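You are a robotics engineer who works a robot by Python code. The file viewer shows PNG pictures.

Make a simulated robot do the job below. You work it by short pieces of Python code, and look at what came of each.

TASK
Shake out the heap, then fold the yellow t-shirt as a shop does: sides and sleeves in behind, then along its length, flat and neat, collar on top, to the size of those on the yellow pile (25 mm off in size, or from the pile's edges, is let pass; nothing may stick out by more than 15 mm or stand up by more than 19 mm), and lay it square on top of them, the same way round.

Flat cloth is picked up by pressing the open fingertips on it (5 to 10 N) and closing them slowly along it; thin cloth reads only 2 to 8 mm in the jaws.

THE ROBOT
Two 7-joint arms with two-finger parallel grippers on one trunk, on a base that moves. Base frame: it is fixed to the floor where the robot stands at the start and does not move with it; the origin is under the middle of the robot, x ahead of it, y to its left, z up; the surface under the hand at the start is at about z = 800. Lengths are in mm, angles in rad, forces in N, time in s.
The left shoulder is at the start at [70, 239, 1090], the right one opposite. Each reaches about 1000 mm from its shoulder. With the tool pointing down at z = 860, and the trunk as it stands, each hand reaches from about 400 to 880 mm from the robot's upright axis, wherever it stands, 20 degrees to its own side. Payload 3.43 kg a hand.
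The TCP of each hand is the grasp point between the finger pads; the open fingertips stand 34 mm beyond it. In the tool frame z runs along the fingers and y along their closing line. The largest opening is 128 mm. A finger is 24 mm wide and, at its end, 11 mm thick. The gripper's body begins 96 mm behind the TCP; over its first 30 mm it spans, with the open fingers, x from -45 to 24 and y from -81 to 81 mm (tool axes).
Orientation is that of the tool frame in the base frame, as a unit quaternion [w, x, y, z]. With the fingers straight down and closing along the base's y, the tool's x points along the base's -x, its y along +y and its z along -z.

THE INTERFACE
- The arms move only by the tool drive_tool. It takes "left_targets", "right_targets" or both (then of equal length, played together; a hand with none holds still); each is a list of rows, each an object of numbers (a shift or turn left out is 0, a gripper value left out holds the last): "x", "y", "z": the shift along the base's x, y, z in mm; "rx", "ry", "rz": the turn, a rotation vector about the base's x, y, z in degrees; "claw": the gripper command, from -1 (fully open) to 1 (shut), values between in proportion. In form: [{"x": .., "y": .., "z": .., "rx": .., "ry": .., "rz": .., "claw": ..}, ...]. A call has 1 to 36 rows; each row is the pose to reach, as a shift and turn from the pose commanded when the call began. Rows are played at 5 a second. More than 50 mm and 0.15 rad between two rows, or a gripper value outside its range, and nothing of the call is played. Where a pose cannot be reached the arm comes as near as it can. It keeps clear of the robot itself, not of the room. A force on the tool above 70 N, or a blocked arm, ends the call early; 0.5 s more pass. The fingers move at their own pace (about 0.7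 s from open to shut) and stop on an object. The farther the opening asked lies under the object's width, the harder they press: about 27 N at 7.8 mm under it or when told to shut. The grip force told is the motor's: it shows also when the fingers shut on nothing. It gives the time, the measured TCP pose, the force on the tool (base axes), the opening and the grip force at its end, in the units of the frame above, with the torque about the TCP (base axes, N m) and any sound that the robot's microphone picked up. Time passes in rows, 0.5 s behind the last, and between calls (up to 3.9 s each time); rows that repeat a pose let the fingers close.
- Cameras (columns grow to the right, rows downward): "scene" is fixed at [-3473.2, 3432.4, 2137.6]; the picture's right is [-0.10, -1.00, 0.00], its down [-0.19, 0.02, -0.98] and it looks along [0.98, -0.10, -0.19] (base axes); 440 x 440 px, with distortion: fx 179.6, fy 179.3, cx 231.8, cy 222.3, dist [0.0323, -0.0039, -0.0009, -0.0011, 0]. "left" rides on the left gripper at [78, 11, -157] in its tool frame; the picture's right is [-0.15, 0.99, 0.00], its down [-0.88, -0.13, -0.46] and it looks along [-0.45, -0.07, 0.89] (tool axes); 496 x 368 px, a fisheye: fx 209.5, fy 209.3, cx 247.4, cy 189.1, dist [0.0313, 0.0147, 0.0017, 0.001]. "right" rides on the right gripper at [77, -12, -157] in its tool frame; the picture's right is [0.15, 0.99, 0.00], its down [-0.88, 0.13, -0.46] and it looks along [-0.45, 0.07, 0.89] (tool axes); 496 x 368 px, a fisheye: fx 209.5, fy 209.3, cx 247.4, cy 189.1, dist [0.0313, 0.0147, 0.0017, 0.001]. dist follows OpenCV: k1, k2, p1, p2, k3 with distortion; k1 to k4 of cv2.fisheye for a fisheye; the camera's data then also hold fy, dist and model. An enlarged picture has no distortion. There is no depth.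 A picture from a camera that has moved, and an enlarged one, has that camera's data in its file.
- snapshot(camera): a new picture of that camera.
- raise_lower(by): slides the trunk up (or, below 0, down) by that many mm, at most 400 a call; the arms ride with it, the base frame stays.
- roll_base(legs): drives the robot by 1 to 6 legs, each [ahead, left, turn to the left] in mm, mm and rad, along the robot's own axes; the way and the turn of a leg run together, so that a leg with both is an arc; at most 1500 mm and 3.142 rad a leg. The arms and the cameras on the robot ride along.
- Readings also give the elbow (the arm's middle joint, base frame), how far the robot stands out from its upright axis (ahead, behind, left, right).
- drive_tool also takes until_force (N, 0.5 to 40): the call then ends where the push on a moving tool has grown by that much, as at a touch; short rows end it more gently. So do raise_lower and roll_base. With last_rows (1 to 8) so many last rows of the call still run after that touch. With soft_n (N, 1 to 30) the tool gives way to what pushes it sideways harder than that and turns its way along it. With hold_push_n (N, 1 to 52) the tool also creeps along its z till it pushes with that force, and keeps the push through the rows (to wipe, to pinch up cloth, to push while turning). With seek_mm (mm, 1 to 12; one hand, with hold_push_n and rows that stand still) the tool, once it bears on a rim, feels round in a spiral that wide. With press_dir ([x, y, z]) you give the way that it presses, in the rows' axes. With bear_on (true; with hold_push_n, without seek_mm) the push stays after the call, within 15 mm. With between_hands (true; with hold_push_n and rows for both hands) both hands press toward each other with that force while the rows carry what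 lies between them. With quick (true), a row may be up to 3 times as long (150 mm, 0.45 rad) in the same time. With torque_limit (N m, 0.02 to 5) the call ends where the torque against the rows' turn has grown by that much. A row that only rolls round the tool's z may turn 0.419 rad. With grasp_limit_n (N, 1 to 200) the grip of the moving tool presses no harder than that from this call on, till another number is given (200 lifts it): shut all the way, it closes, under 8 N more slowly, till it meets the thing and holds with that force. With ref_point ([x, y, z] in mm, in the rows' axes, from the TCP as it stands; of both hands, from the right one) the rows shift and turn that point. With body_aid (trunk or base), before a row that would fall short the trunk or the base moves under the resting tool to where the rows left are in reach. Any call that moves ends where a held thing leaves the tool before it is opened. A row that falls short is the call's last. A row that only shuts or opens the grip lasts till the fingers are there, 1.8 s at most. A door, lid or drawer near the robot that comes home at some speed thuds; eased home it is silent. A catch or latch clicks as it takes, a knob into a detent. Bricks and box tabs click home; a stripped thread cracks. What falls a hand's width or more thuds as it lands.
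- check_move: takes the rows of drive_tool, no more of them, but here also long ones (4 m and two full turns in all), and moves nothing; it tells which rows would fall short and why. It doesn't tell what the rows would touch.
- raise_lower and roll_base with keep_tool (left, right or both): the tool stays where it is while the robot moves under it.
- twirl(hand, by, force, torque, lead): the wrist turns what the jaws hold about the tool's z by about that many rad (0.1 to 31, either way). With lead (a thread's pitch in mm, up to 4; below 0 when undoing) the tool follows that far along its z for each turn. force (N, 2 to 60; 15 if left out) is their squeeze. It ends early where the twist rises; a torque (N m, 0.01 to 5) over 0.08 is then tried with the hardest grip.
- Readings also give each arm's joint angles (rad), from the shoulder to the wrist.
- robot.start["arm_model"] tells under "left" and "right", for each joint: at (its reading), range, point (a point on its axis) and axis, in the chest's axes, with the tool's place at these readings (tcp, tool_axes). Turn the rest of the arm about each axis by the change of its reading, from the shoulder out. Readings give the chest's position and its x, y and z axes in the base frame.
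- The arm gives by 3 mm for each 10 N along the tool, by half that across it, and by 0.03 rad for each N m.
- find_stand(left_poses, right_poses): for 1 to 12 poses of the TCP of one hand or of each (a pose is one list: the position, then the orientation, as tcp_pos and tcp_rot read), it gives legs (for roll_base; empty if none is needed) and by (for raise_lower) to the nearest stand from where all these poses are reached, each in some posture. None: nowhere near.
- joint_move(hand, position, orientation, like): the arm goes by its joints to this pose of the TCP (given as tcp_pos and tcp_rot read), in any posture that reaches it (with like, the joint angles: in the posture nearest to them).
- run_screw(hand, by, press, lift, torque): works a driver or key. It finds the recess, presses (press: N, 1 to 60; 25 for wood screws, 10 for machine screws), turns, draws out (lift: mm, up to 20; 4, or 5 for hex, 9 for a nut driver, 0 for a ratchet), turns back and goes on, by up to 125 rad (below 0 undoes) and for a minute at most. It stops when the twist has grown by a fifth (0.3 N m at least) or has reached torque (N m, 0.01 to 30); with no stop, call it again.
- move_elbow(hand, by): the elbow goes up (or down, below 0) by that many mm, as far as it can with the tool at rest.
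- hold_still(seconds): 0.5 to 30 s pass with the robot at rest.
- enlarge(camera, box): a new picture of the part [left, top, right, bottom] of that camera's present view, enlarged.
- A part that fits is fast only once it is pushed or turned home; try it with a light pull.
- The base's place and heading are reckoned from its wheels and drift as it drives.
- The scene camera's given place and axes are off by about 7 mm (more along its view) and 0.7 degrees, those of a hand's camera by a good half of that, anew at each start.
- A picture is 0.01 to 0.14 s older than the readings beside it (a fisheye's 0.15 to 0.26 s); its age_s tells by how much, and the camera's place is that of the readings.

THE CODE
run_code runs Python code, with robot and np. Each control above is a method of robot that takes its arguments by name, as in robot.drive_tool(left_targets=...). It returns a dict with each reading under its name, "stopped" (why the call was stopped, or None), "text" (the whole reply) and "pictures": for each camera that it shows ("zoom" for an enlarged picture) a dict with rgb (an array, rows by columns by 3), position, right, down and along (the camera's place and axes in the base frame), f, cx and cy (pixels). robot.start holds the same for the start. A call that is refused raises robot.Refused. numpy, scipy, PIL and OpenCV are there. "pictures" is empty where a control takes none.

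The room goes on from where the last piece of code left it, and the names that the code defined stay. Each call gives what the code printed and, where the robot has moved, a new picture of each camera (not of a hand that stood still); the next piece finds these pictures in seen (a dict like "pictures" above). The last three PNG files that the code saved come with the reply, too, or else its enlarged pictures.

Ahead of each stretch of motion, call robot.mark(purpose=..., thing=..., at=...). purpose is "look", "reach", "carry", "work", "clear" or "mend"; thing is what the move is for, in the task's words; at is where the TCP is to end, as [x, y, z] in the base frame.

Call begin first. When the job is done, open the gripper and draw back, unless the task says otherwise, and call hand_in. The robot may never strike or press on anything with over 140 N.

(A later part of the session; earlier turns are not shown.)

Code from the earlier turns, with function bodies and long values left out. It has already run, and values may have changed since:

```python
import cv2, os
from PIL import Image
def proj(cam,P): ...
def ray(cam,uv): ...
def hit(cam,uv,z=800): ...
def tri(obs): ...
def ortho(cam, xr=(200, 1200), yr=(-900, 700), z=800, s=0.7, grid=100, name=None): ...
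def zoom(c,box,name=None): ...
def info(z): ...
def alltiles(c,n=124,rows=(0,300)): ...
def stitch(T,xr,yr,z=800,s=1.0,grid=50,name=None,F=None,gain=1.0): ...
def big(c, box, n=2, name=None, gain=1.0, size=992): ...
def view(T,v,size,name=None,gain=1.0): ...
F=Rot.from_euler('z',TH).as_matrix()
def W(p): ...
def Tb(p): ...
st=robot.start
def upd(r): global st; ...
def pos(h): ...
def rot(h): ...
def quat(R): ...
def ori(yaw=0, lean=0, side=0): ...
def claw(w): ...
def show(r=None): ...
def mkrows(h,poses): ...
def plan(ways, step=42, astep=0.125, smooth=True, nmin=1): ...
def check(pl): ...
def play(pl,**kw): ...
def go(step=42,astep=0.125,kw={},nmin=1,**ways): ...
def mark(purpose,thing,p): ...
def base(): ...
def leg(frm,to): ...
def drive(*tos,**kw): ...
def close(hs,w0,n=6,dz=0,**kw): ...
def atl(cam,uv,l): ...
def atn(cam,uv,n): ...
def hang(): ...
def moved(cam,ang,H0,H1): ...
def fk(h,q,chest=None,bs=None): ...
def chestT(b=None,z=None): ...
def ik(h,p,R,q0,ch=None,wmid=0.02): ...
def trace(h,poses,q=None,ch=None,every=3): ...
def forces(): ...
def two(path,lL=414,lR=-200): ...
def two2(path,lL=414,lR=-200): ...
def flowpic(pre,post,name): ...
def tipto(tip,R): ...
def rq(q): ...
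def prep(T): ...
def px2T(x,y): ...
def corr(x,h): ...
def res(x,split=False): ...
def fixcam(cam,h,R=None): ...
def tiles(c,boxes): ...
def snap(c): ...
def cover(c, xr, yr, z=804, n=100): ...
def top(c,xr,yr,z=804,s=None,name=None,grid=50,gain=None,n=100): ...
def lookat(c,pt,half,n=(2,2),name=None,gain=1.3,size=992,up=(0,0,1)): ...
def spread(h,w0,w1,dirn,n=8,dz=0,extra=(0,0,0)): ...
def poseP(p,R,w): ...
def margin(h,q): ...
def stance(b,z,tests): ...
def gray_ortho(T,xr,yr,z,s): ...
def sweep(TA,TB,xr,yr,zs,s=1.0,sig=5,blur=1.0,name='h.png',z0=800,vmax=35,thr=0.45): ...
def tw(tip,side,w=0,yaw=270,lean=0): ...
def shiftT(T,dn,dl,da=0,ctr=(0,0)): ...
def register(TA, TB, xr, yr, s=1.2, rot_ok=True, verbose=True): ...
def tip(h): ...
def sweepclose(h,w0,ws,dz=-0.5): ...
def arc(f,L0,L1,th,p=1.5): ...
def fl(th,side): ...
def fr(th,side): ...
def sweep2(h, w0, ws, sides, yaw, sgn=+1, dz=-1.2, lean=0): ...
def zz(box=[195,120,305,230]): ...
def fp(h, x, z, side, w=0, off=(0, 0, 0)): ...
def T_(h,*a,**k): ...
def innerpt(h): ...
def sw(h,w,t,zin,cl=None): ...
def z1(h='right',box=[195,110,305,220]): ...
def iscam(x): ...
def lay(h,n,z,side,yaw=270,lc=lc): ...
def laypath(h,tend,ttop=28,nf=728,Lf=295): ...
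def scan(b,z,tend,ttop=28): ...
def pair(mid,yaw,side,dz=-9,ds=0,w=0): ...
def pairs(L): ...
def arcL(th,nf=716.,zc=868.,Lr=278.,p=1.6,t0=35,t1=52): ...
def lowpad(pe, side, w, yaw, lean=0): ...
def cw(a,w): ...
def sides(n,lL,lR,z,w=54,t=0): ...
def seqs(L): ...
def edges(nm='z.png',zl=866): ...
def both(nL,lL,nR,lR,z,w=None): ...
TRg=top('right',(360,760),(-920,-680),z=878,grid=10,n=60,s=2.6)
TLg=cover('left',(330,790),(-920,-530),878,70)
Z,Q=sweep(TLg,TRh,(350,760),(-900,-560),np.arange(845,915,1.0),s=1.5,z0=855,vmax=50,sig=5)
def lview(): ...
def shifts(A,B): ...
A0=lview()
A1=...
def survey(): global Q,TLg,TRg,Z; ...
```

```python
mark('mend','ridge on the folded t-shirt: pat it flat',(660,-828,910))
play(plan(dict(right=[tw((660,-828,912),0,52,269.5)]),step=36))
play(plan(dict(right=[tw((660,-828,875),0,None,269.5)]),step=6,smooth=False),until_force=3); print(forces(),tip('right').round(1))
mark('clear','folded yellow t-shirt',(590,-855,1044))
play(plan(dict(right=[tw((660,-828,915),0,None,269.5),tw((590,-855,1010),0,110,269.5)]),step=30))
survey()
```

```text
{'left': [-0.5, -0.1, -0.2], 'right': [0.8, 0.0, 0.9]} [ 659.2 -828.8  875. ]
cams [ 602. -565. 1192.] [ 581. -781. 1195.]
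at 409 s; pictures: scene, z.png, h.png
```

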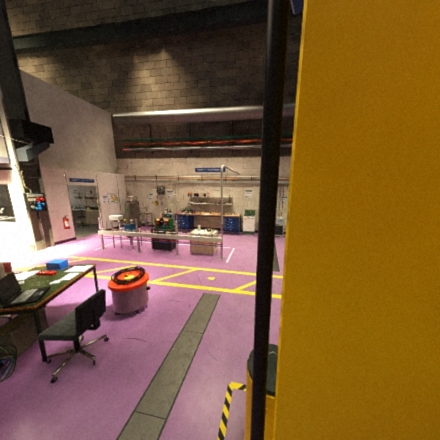

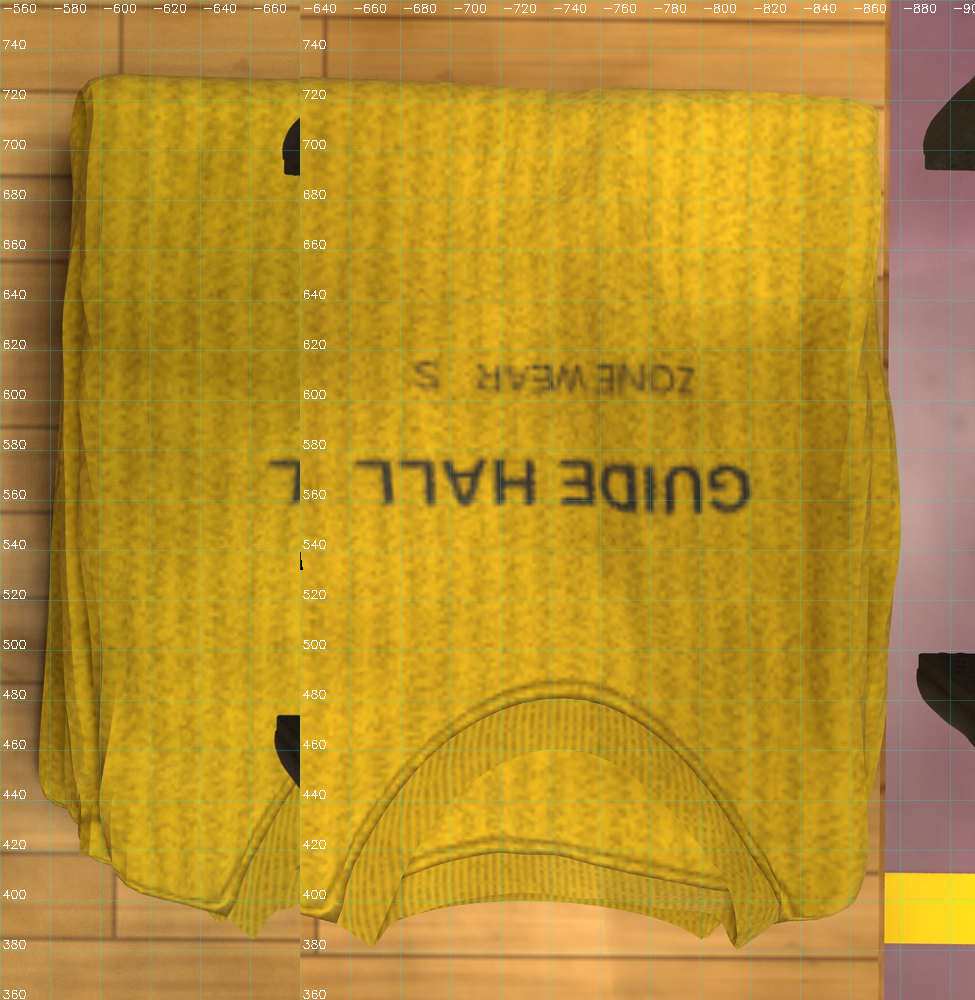

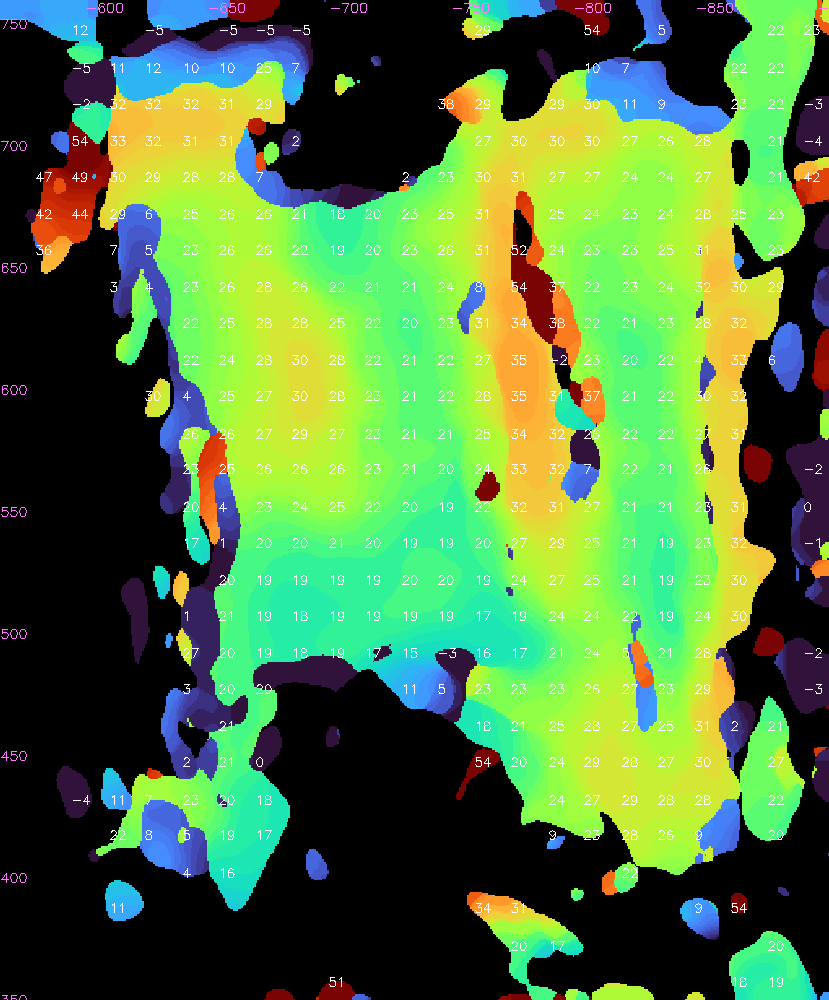

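```python
mark('mend','right side of the folded t-shirt: tuck in the bulge',(548,-857,893))
play(plan(dict(right=[tw((555,-908,905),0,50,269.5),tw((548,-906,859.5),0,50,269.5)]),step=36))
play(plan(dict(right=[tw((548,-855,859.5),0,None,269.5)]),step=5,smooth=False),until_force=4); print(forces(),tip('right').round(1))
play(plan(dict(right=[tw((548,-902,859.5),0,None,269.5)]),step=10,smooth=False))
mark('mend','ridge on the folded t-shirt: pat it flat',(548,-828,909))
play(plan(dict(right=[tw((548,-903,905),0,None,269.5),tw((548,-870,922),0,None,269.5),tw((548,-828,912),0,None,269.5)]),step=30))
play(plan(dict(right=[tw((548,-828,875),0,None,269.5)]),step=6,smooth=False),until_force=3); print(forces(),tip('right').round(1))
mark('clear','folded yellow t-shirt',(590,-855,1044))
play(plan(dict(right=[tw((548,-828,915),0,None,269.5),tw((590,-855,1010),0,124,269.5)]),step=30))
survey()
```

```text
{'left': [-0.7, -0.3, -0.3], 'right': [0.6, -0.9, 0.8]} [ 548.4 -855.3  859. ]
{'left': [-0.2, -0.1, -0.3], 'right': [0.5, 0.0, 0.6]} [ 548.  -827.7  875.5]
cams [ 602. -565. 1192.] [ 582. -779. 1194.]
at 423 s; pictures: scene, right, z.png, h.png
```

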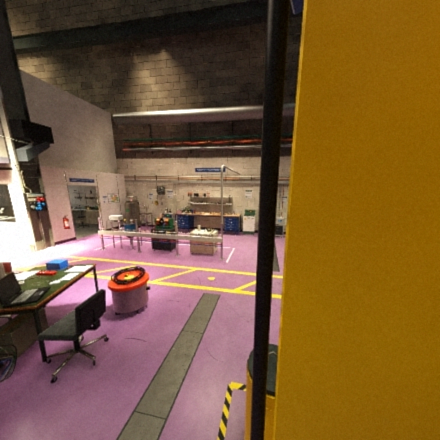

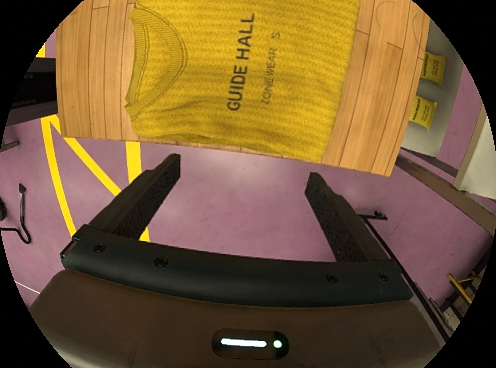

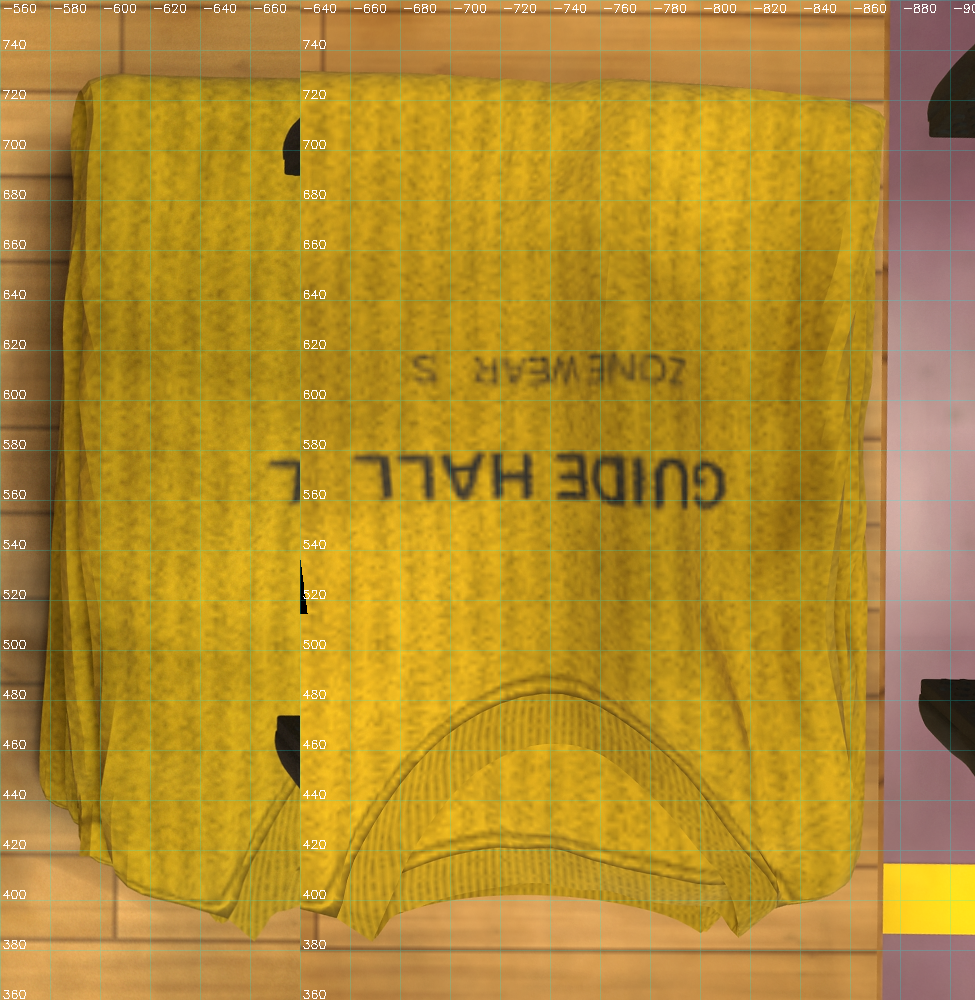

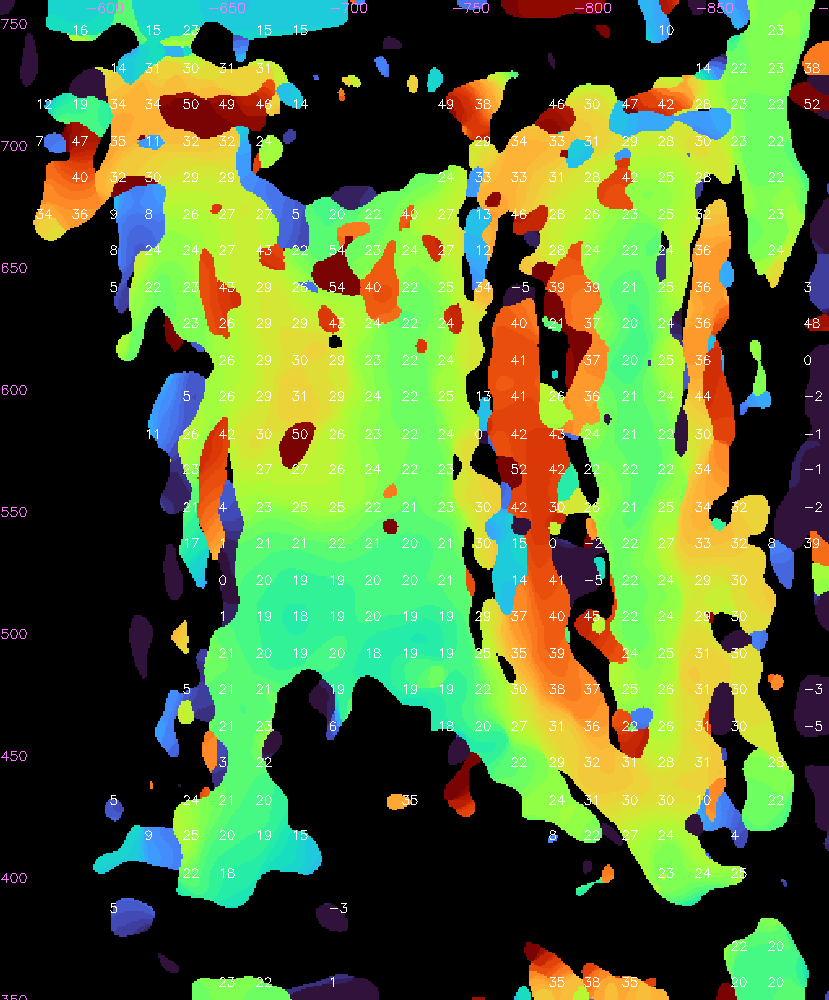

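```python
mark('mend','ridge on the folded t-shirt: pat it flat',(553,-779,914))
play(plan(dict(right=[tw((553,-779,912),0,68,269.5)],left=[tw((590,-600,1010),0,None,269.5)]),step=36))
play(plan(dict(right=[tw((553,-779,879),0,None,269.5)]),step=6,smooth=False),until_force=3); print(forces(),tip('right').round(1))
mark('clear','folded yellow t-shirt',(330,-860,1148))
play(plan(dict(right=[tw((553,-779,915),0,None,269.5)]),step=20,smooth=False))
ways=dict(left=[tw((480,-610,1070),5,128,262),tw((345,-625,1115),10,128,255)],right=[tw((480,-830,1030),5,128,271),tw((345,-860,1115),10,128,272)])
pl=plan(ways,step=40); r=check(pl)
if 'every row' in r['text']:
    play(pl); show(); survey()
```

```text
{'left': [-0.8, -0.5, 0.0], 'right': [0.5, -0.1, 0.9]} [ 552.9 -778.6  879. ]
9 rows: every row is in reach
t 429.9 stopped None base [-358.7, -692.3, -0.285] chest [-355.6, -695.2, 1099.2]
  left T [ 339.6 -622.9 1148.6] F [0.2, -0.6, 0.2] w 127.9 g 0.1 q [2.162, 0.653, -1.496, 1.991, -1.124, 1.679, 2.707] elb [ 216. -293. 1303.]
  right T [ 340.1 -860.8 1148. ] F [0.9, -0.4, -0.1] w 127.4 g 0.0 q [2.091, 0.515, -1.403, 1.951, -1.166, 1.751, -0.101] elb [  255. -1189.  1298.]
cams [ 342. -546. 1297.] [ 303. -787. 1295.]
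at 430 s; pictures: scene, right, left, z.png, h.png
```

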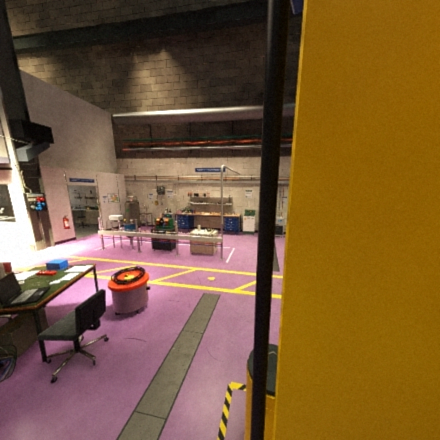

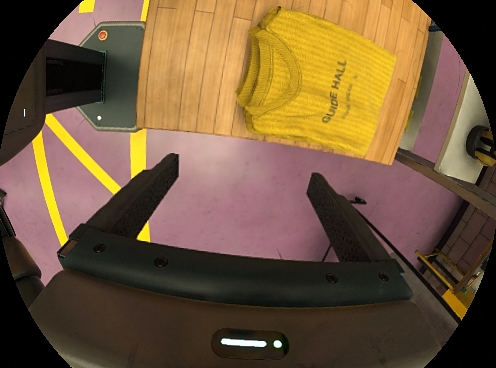

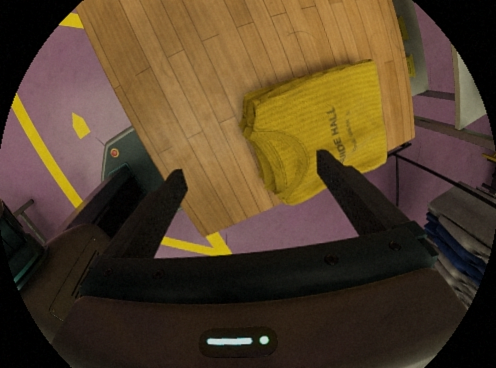

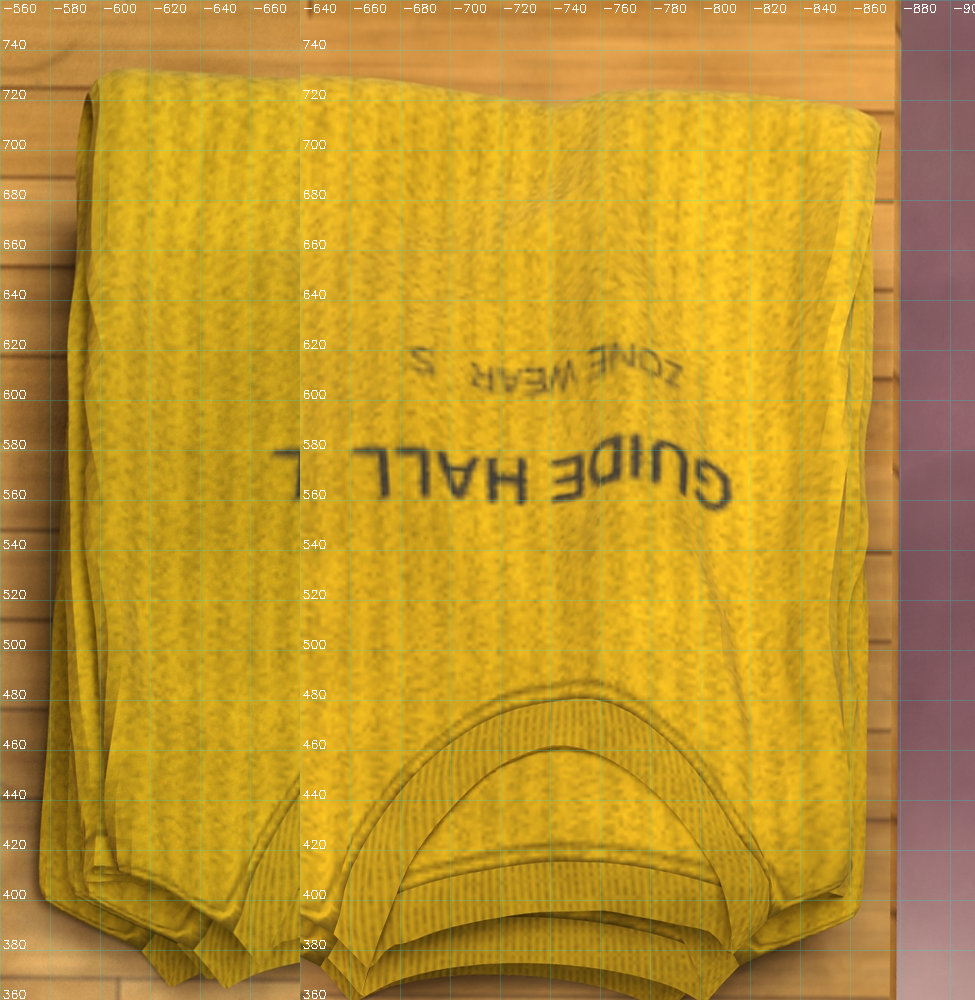

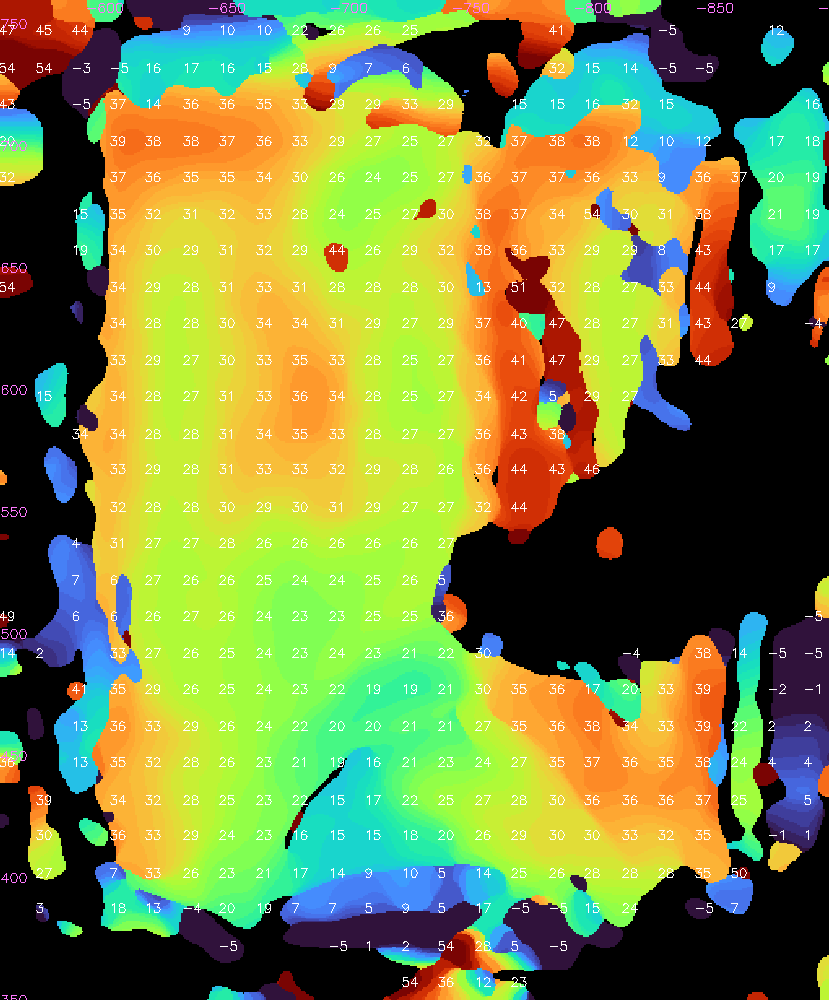

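```python
mark('mend','ridge on the folded t-shirt: smooth it out',(562,-833,905))
play(plan(dict(right=[tw((520,-830,960),3,84,270),tw((562,-821,893),0,84,269.5)]),step=40))
play(plan(dict(right=[tw((562,-821,871.5),0,None,269.5)]),step=5,smooth=False),until_force=3); print(forces(),tip('right').round(1))
zc=max(871.5,tip('right')[2]-0.5)
play(plan(dict(right=[tw((562,-832,zc),0,None,269.5)]),step=3,smooth=False),until_force=6); print(forces(),tip('right').round(1))
mark('clear','folded yellow t-shirt',(275,-860,1148))
play(plan(dict(right=[tw((562,-833,905),0,None,269.5)]),step=20,smooth=False))
ways=dict(left=[tw((310,-625,1115),10,128,255),tw((262,-625,1115),10,128,255)],right=[tw((470,-845,1020),5,128,271),tw((275,-860,1115),10,128,272)])
pl=plan(ways,step=40); r=check(pl)
if 'every row' in r['text']:
    play(pl); show(); survey()
```

```text
{'left': [-0.1, -0.0, -0.1], 'right': [0.3, 0.2, 1.4]} [ 562.  -820.9  871.9]
{'left': [0.1, -0.2, -0.2], 'right': [0.1, 1.4, 1.5]} [ 562.  -832.3  871.2]
11 rows: every row is in reach
t 440.4 stopped None base [-358.7, -692.3, -0.285] chest [-355.9, -695.2, 1099.0]
  left T [ 256.6 -623.7 1149.2] F [0.0, -0.4, 0.0] w 127.9 g 0.0 q [2.236, 0.681, -1.44, 2.189, -0.998, 1.653, 2.878] elb [ 194. -283. 1321.]
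  right T [ 269.  -860.5 1148.2] F [0.5, -0.4, 0.3] w 127.9 g 0.1 q [2.142, 0.524, -1.349, 2.117, -1.056, 1.728, 0.072] elb [  243. -1193.  1314.]
cams [ 260. -548. 1298.] [ 232. -786. 1295.]
at 440 s; pictures: scene, right, left, z.png, h.png
```

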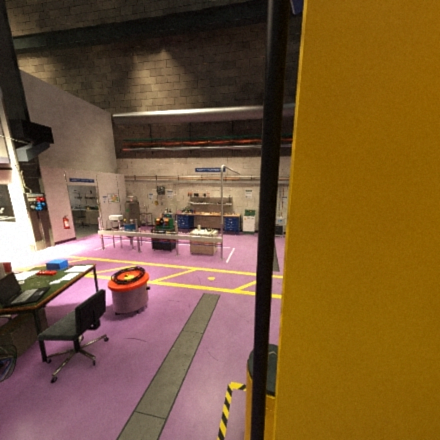

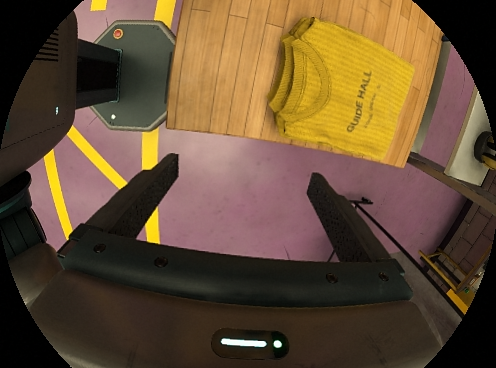

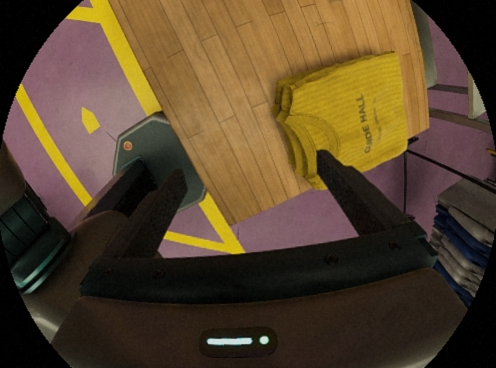

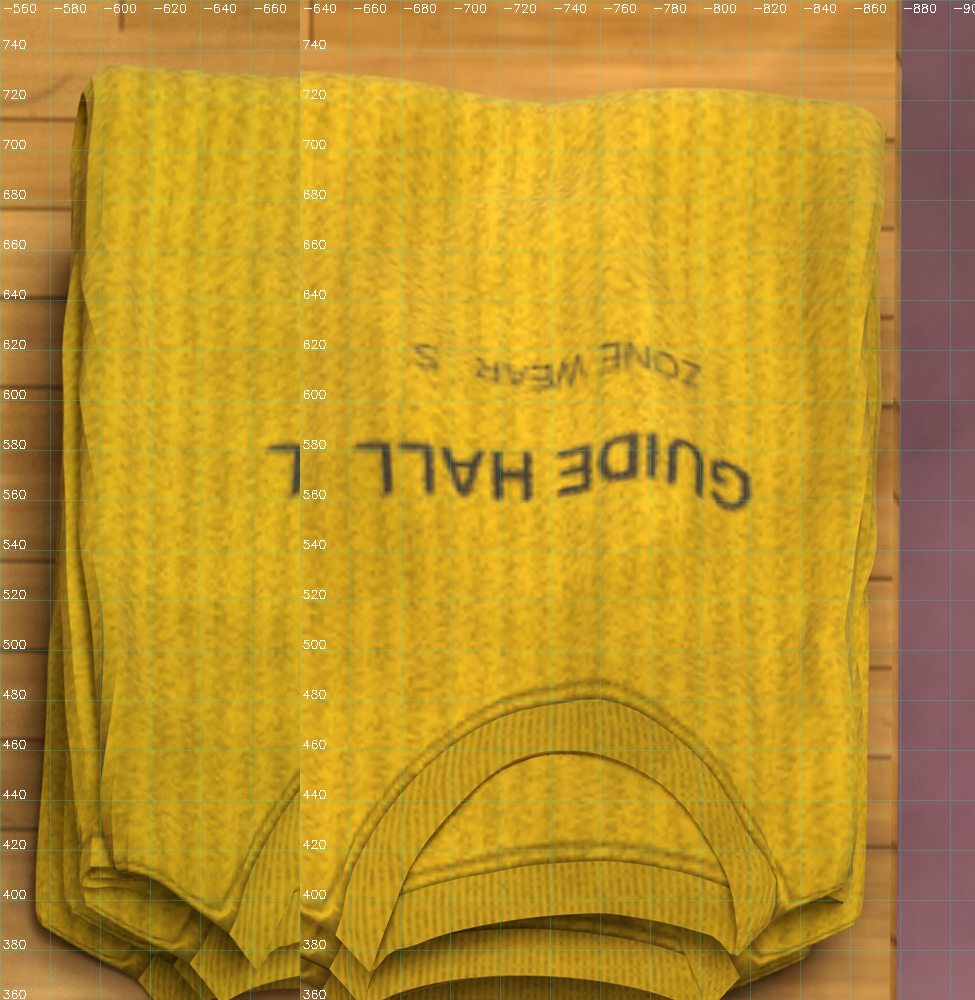

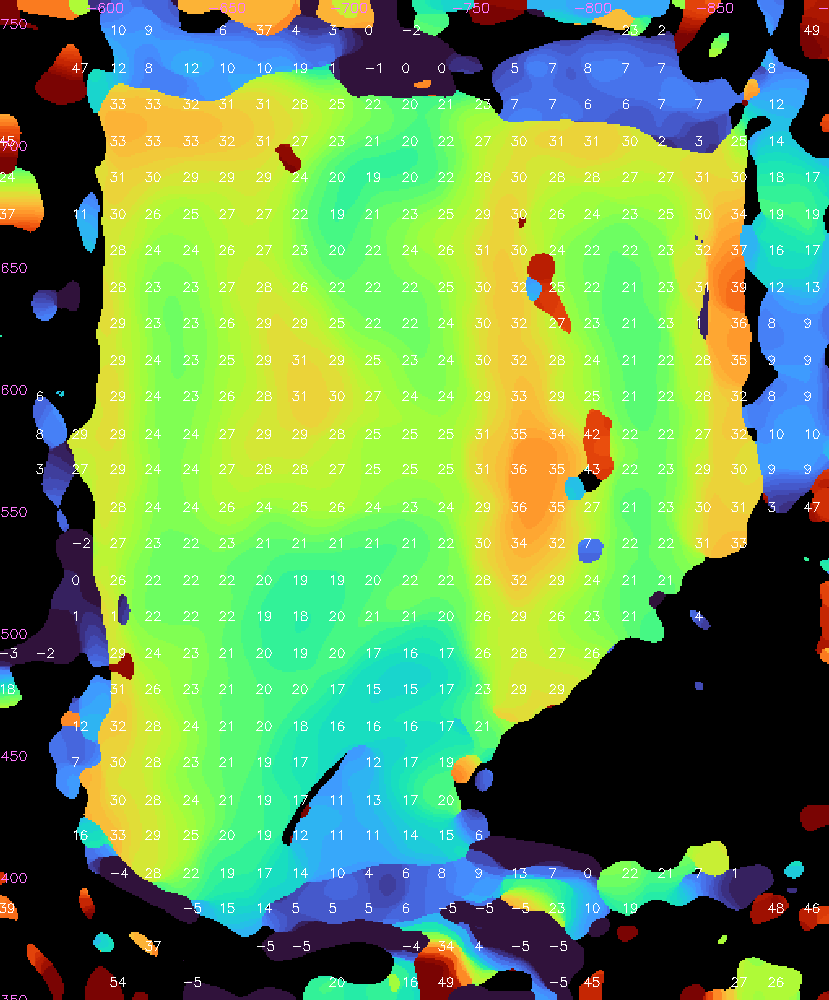

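```python
vA=lookat('right',(545,-728,865),(200,200),(4,4),'z1.png',gain=1.1,up=(1,0,0))
vB=lookat('left',(545,-690,860),(200,200),(4,4),'z2.png',gain=1.35,up=(1,0,0))
stitch(cover('right',(330,770),(-910,-550),845,70),(330,770),(-910,-550),845,2.2,50,'z3.png',F,1.1)
ok=Q>0.7; zz_=Z[ok]-855; zz_=zz_[(zz_>8)&(zz_<41)]; print('median',np.median(zz_),'p99',np.percentile(zz_,99))
print(st['left_width'],st['right_width'],tip('left').round(),tip('right').round())
```

```text
median 24.0 p99 36.0
127.9 127.9 [ 262. -625. 1116.] [ 275. -860. 1115.]
at 440 s; pictures: z1.png, z2.png, z3.png
```

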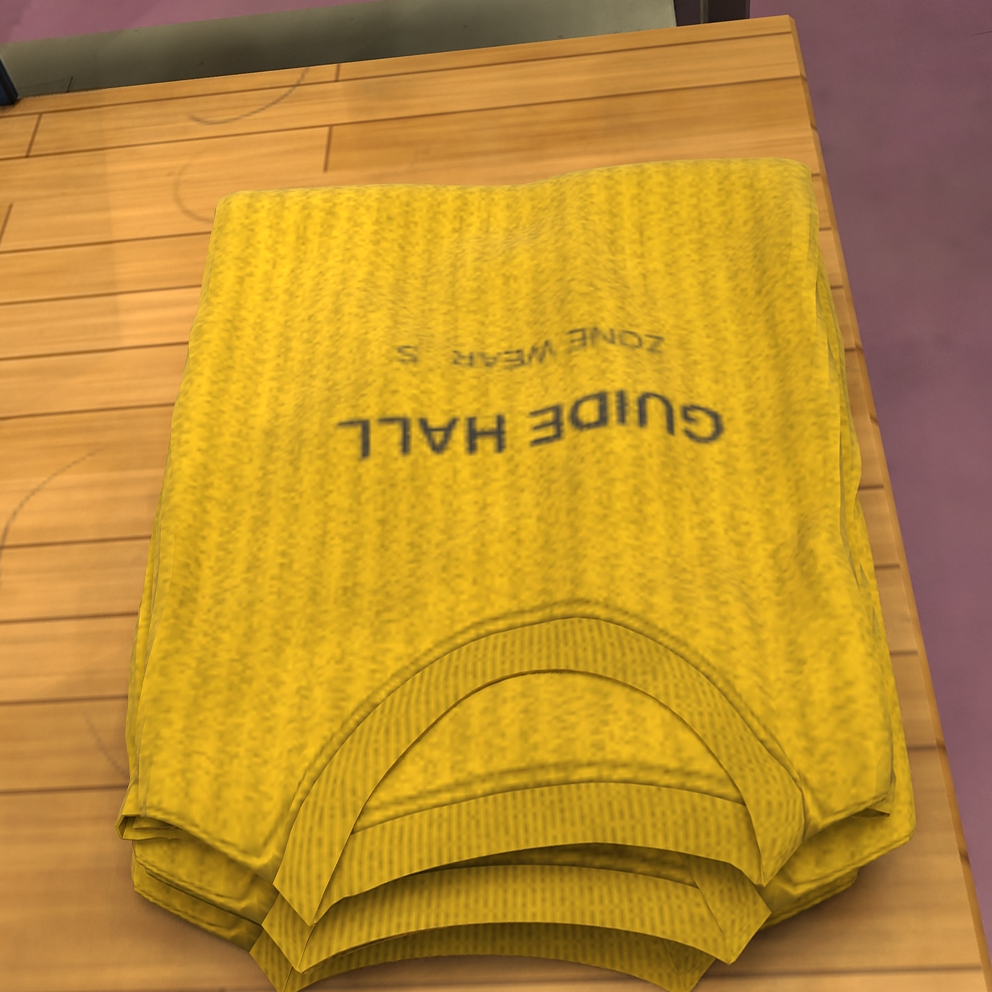

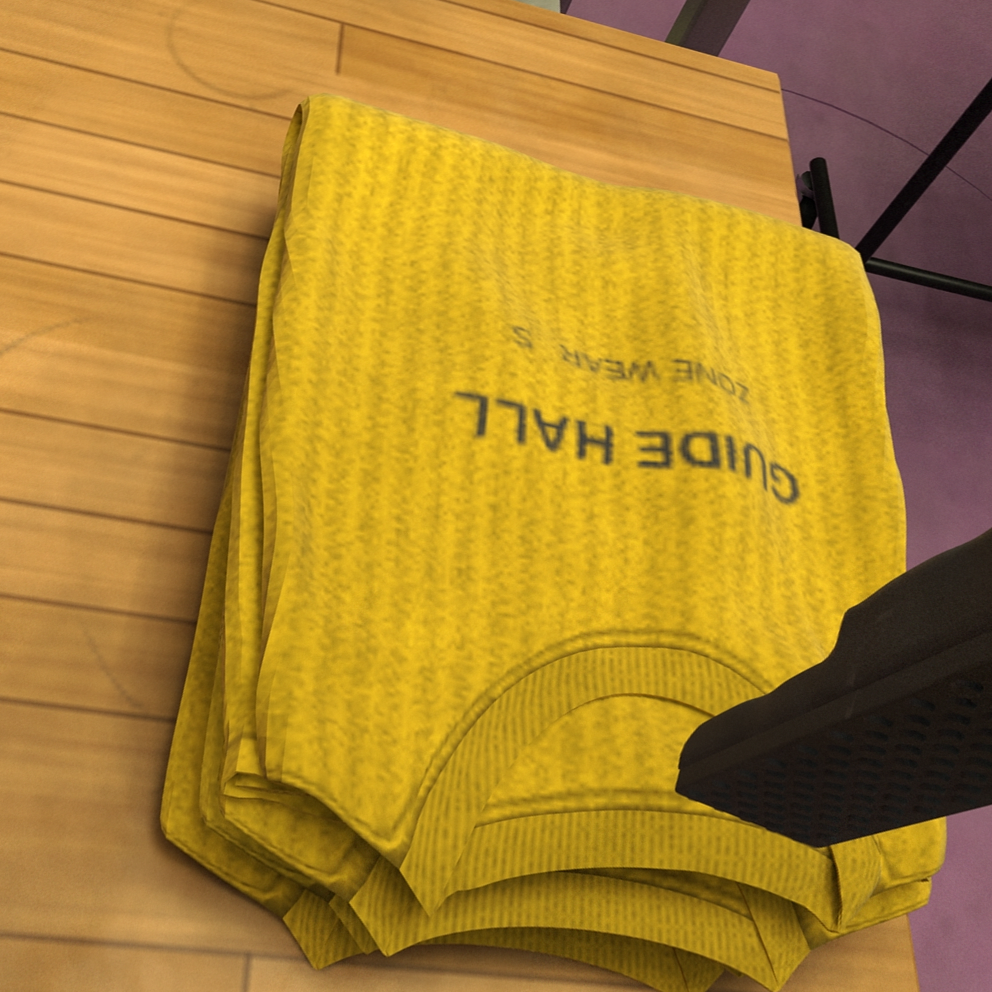

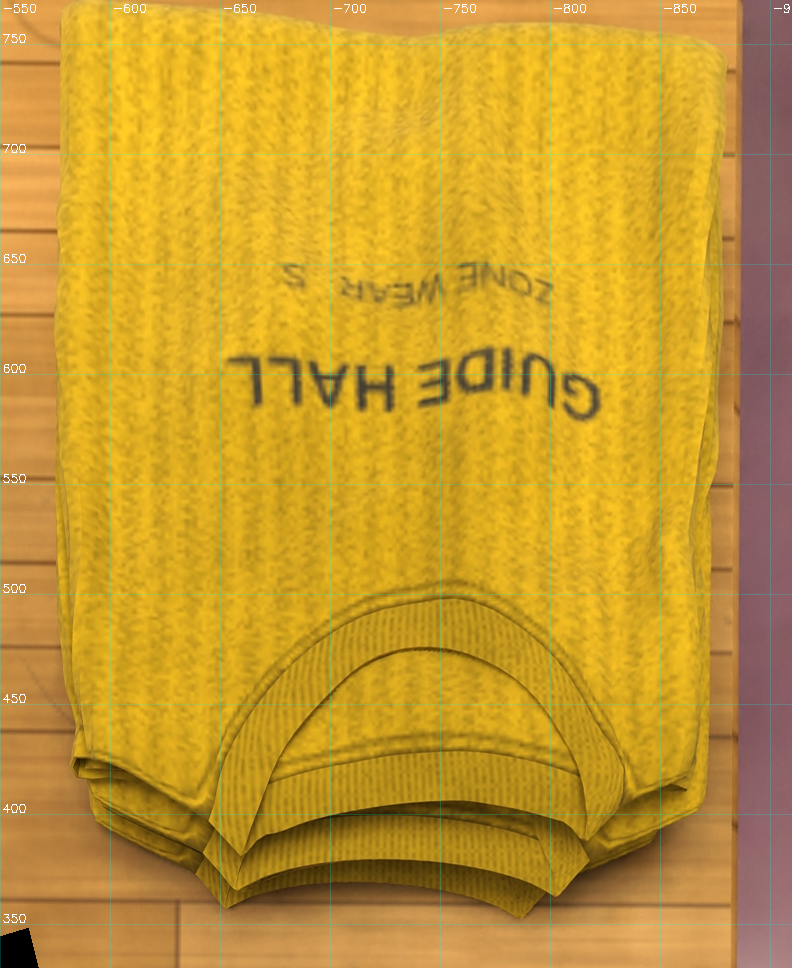

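Request:
hand_in()

```text
Handed in.
```

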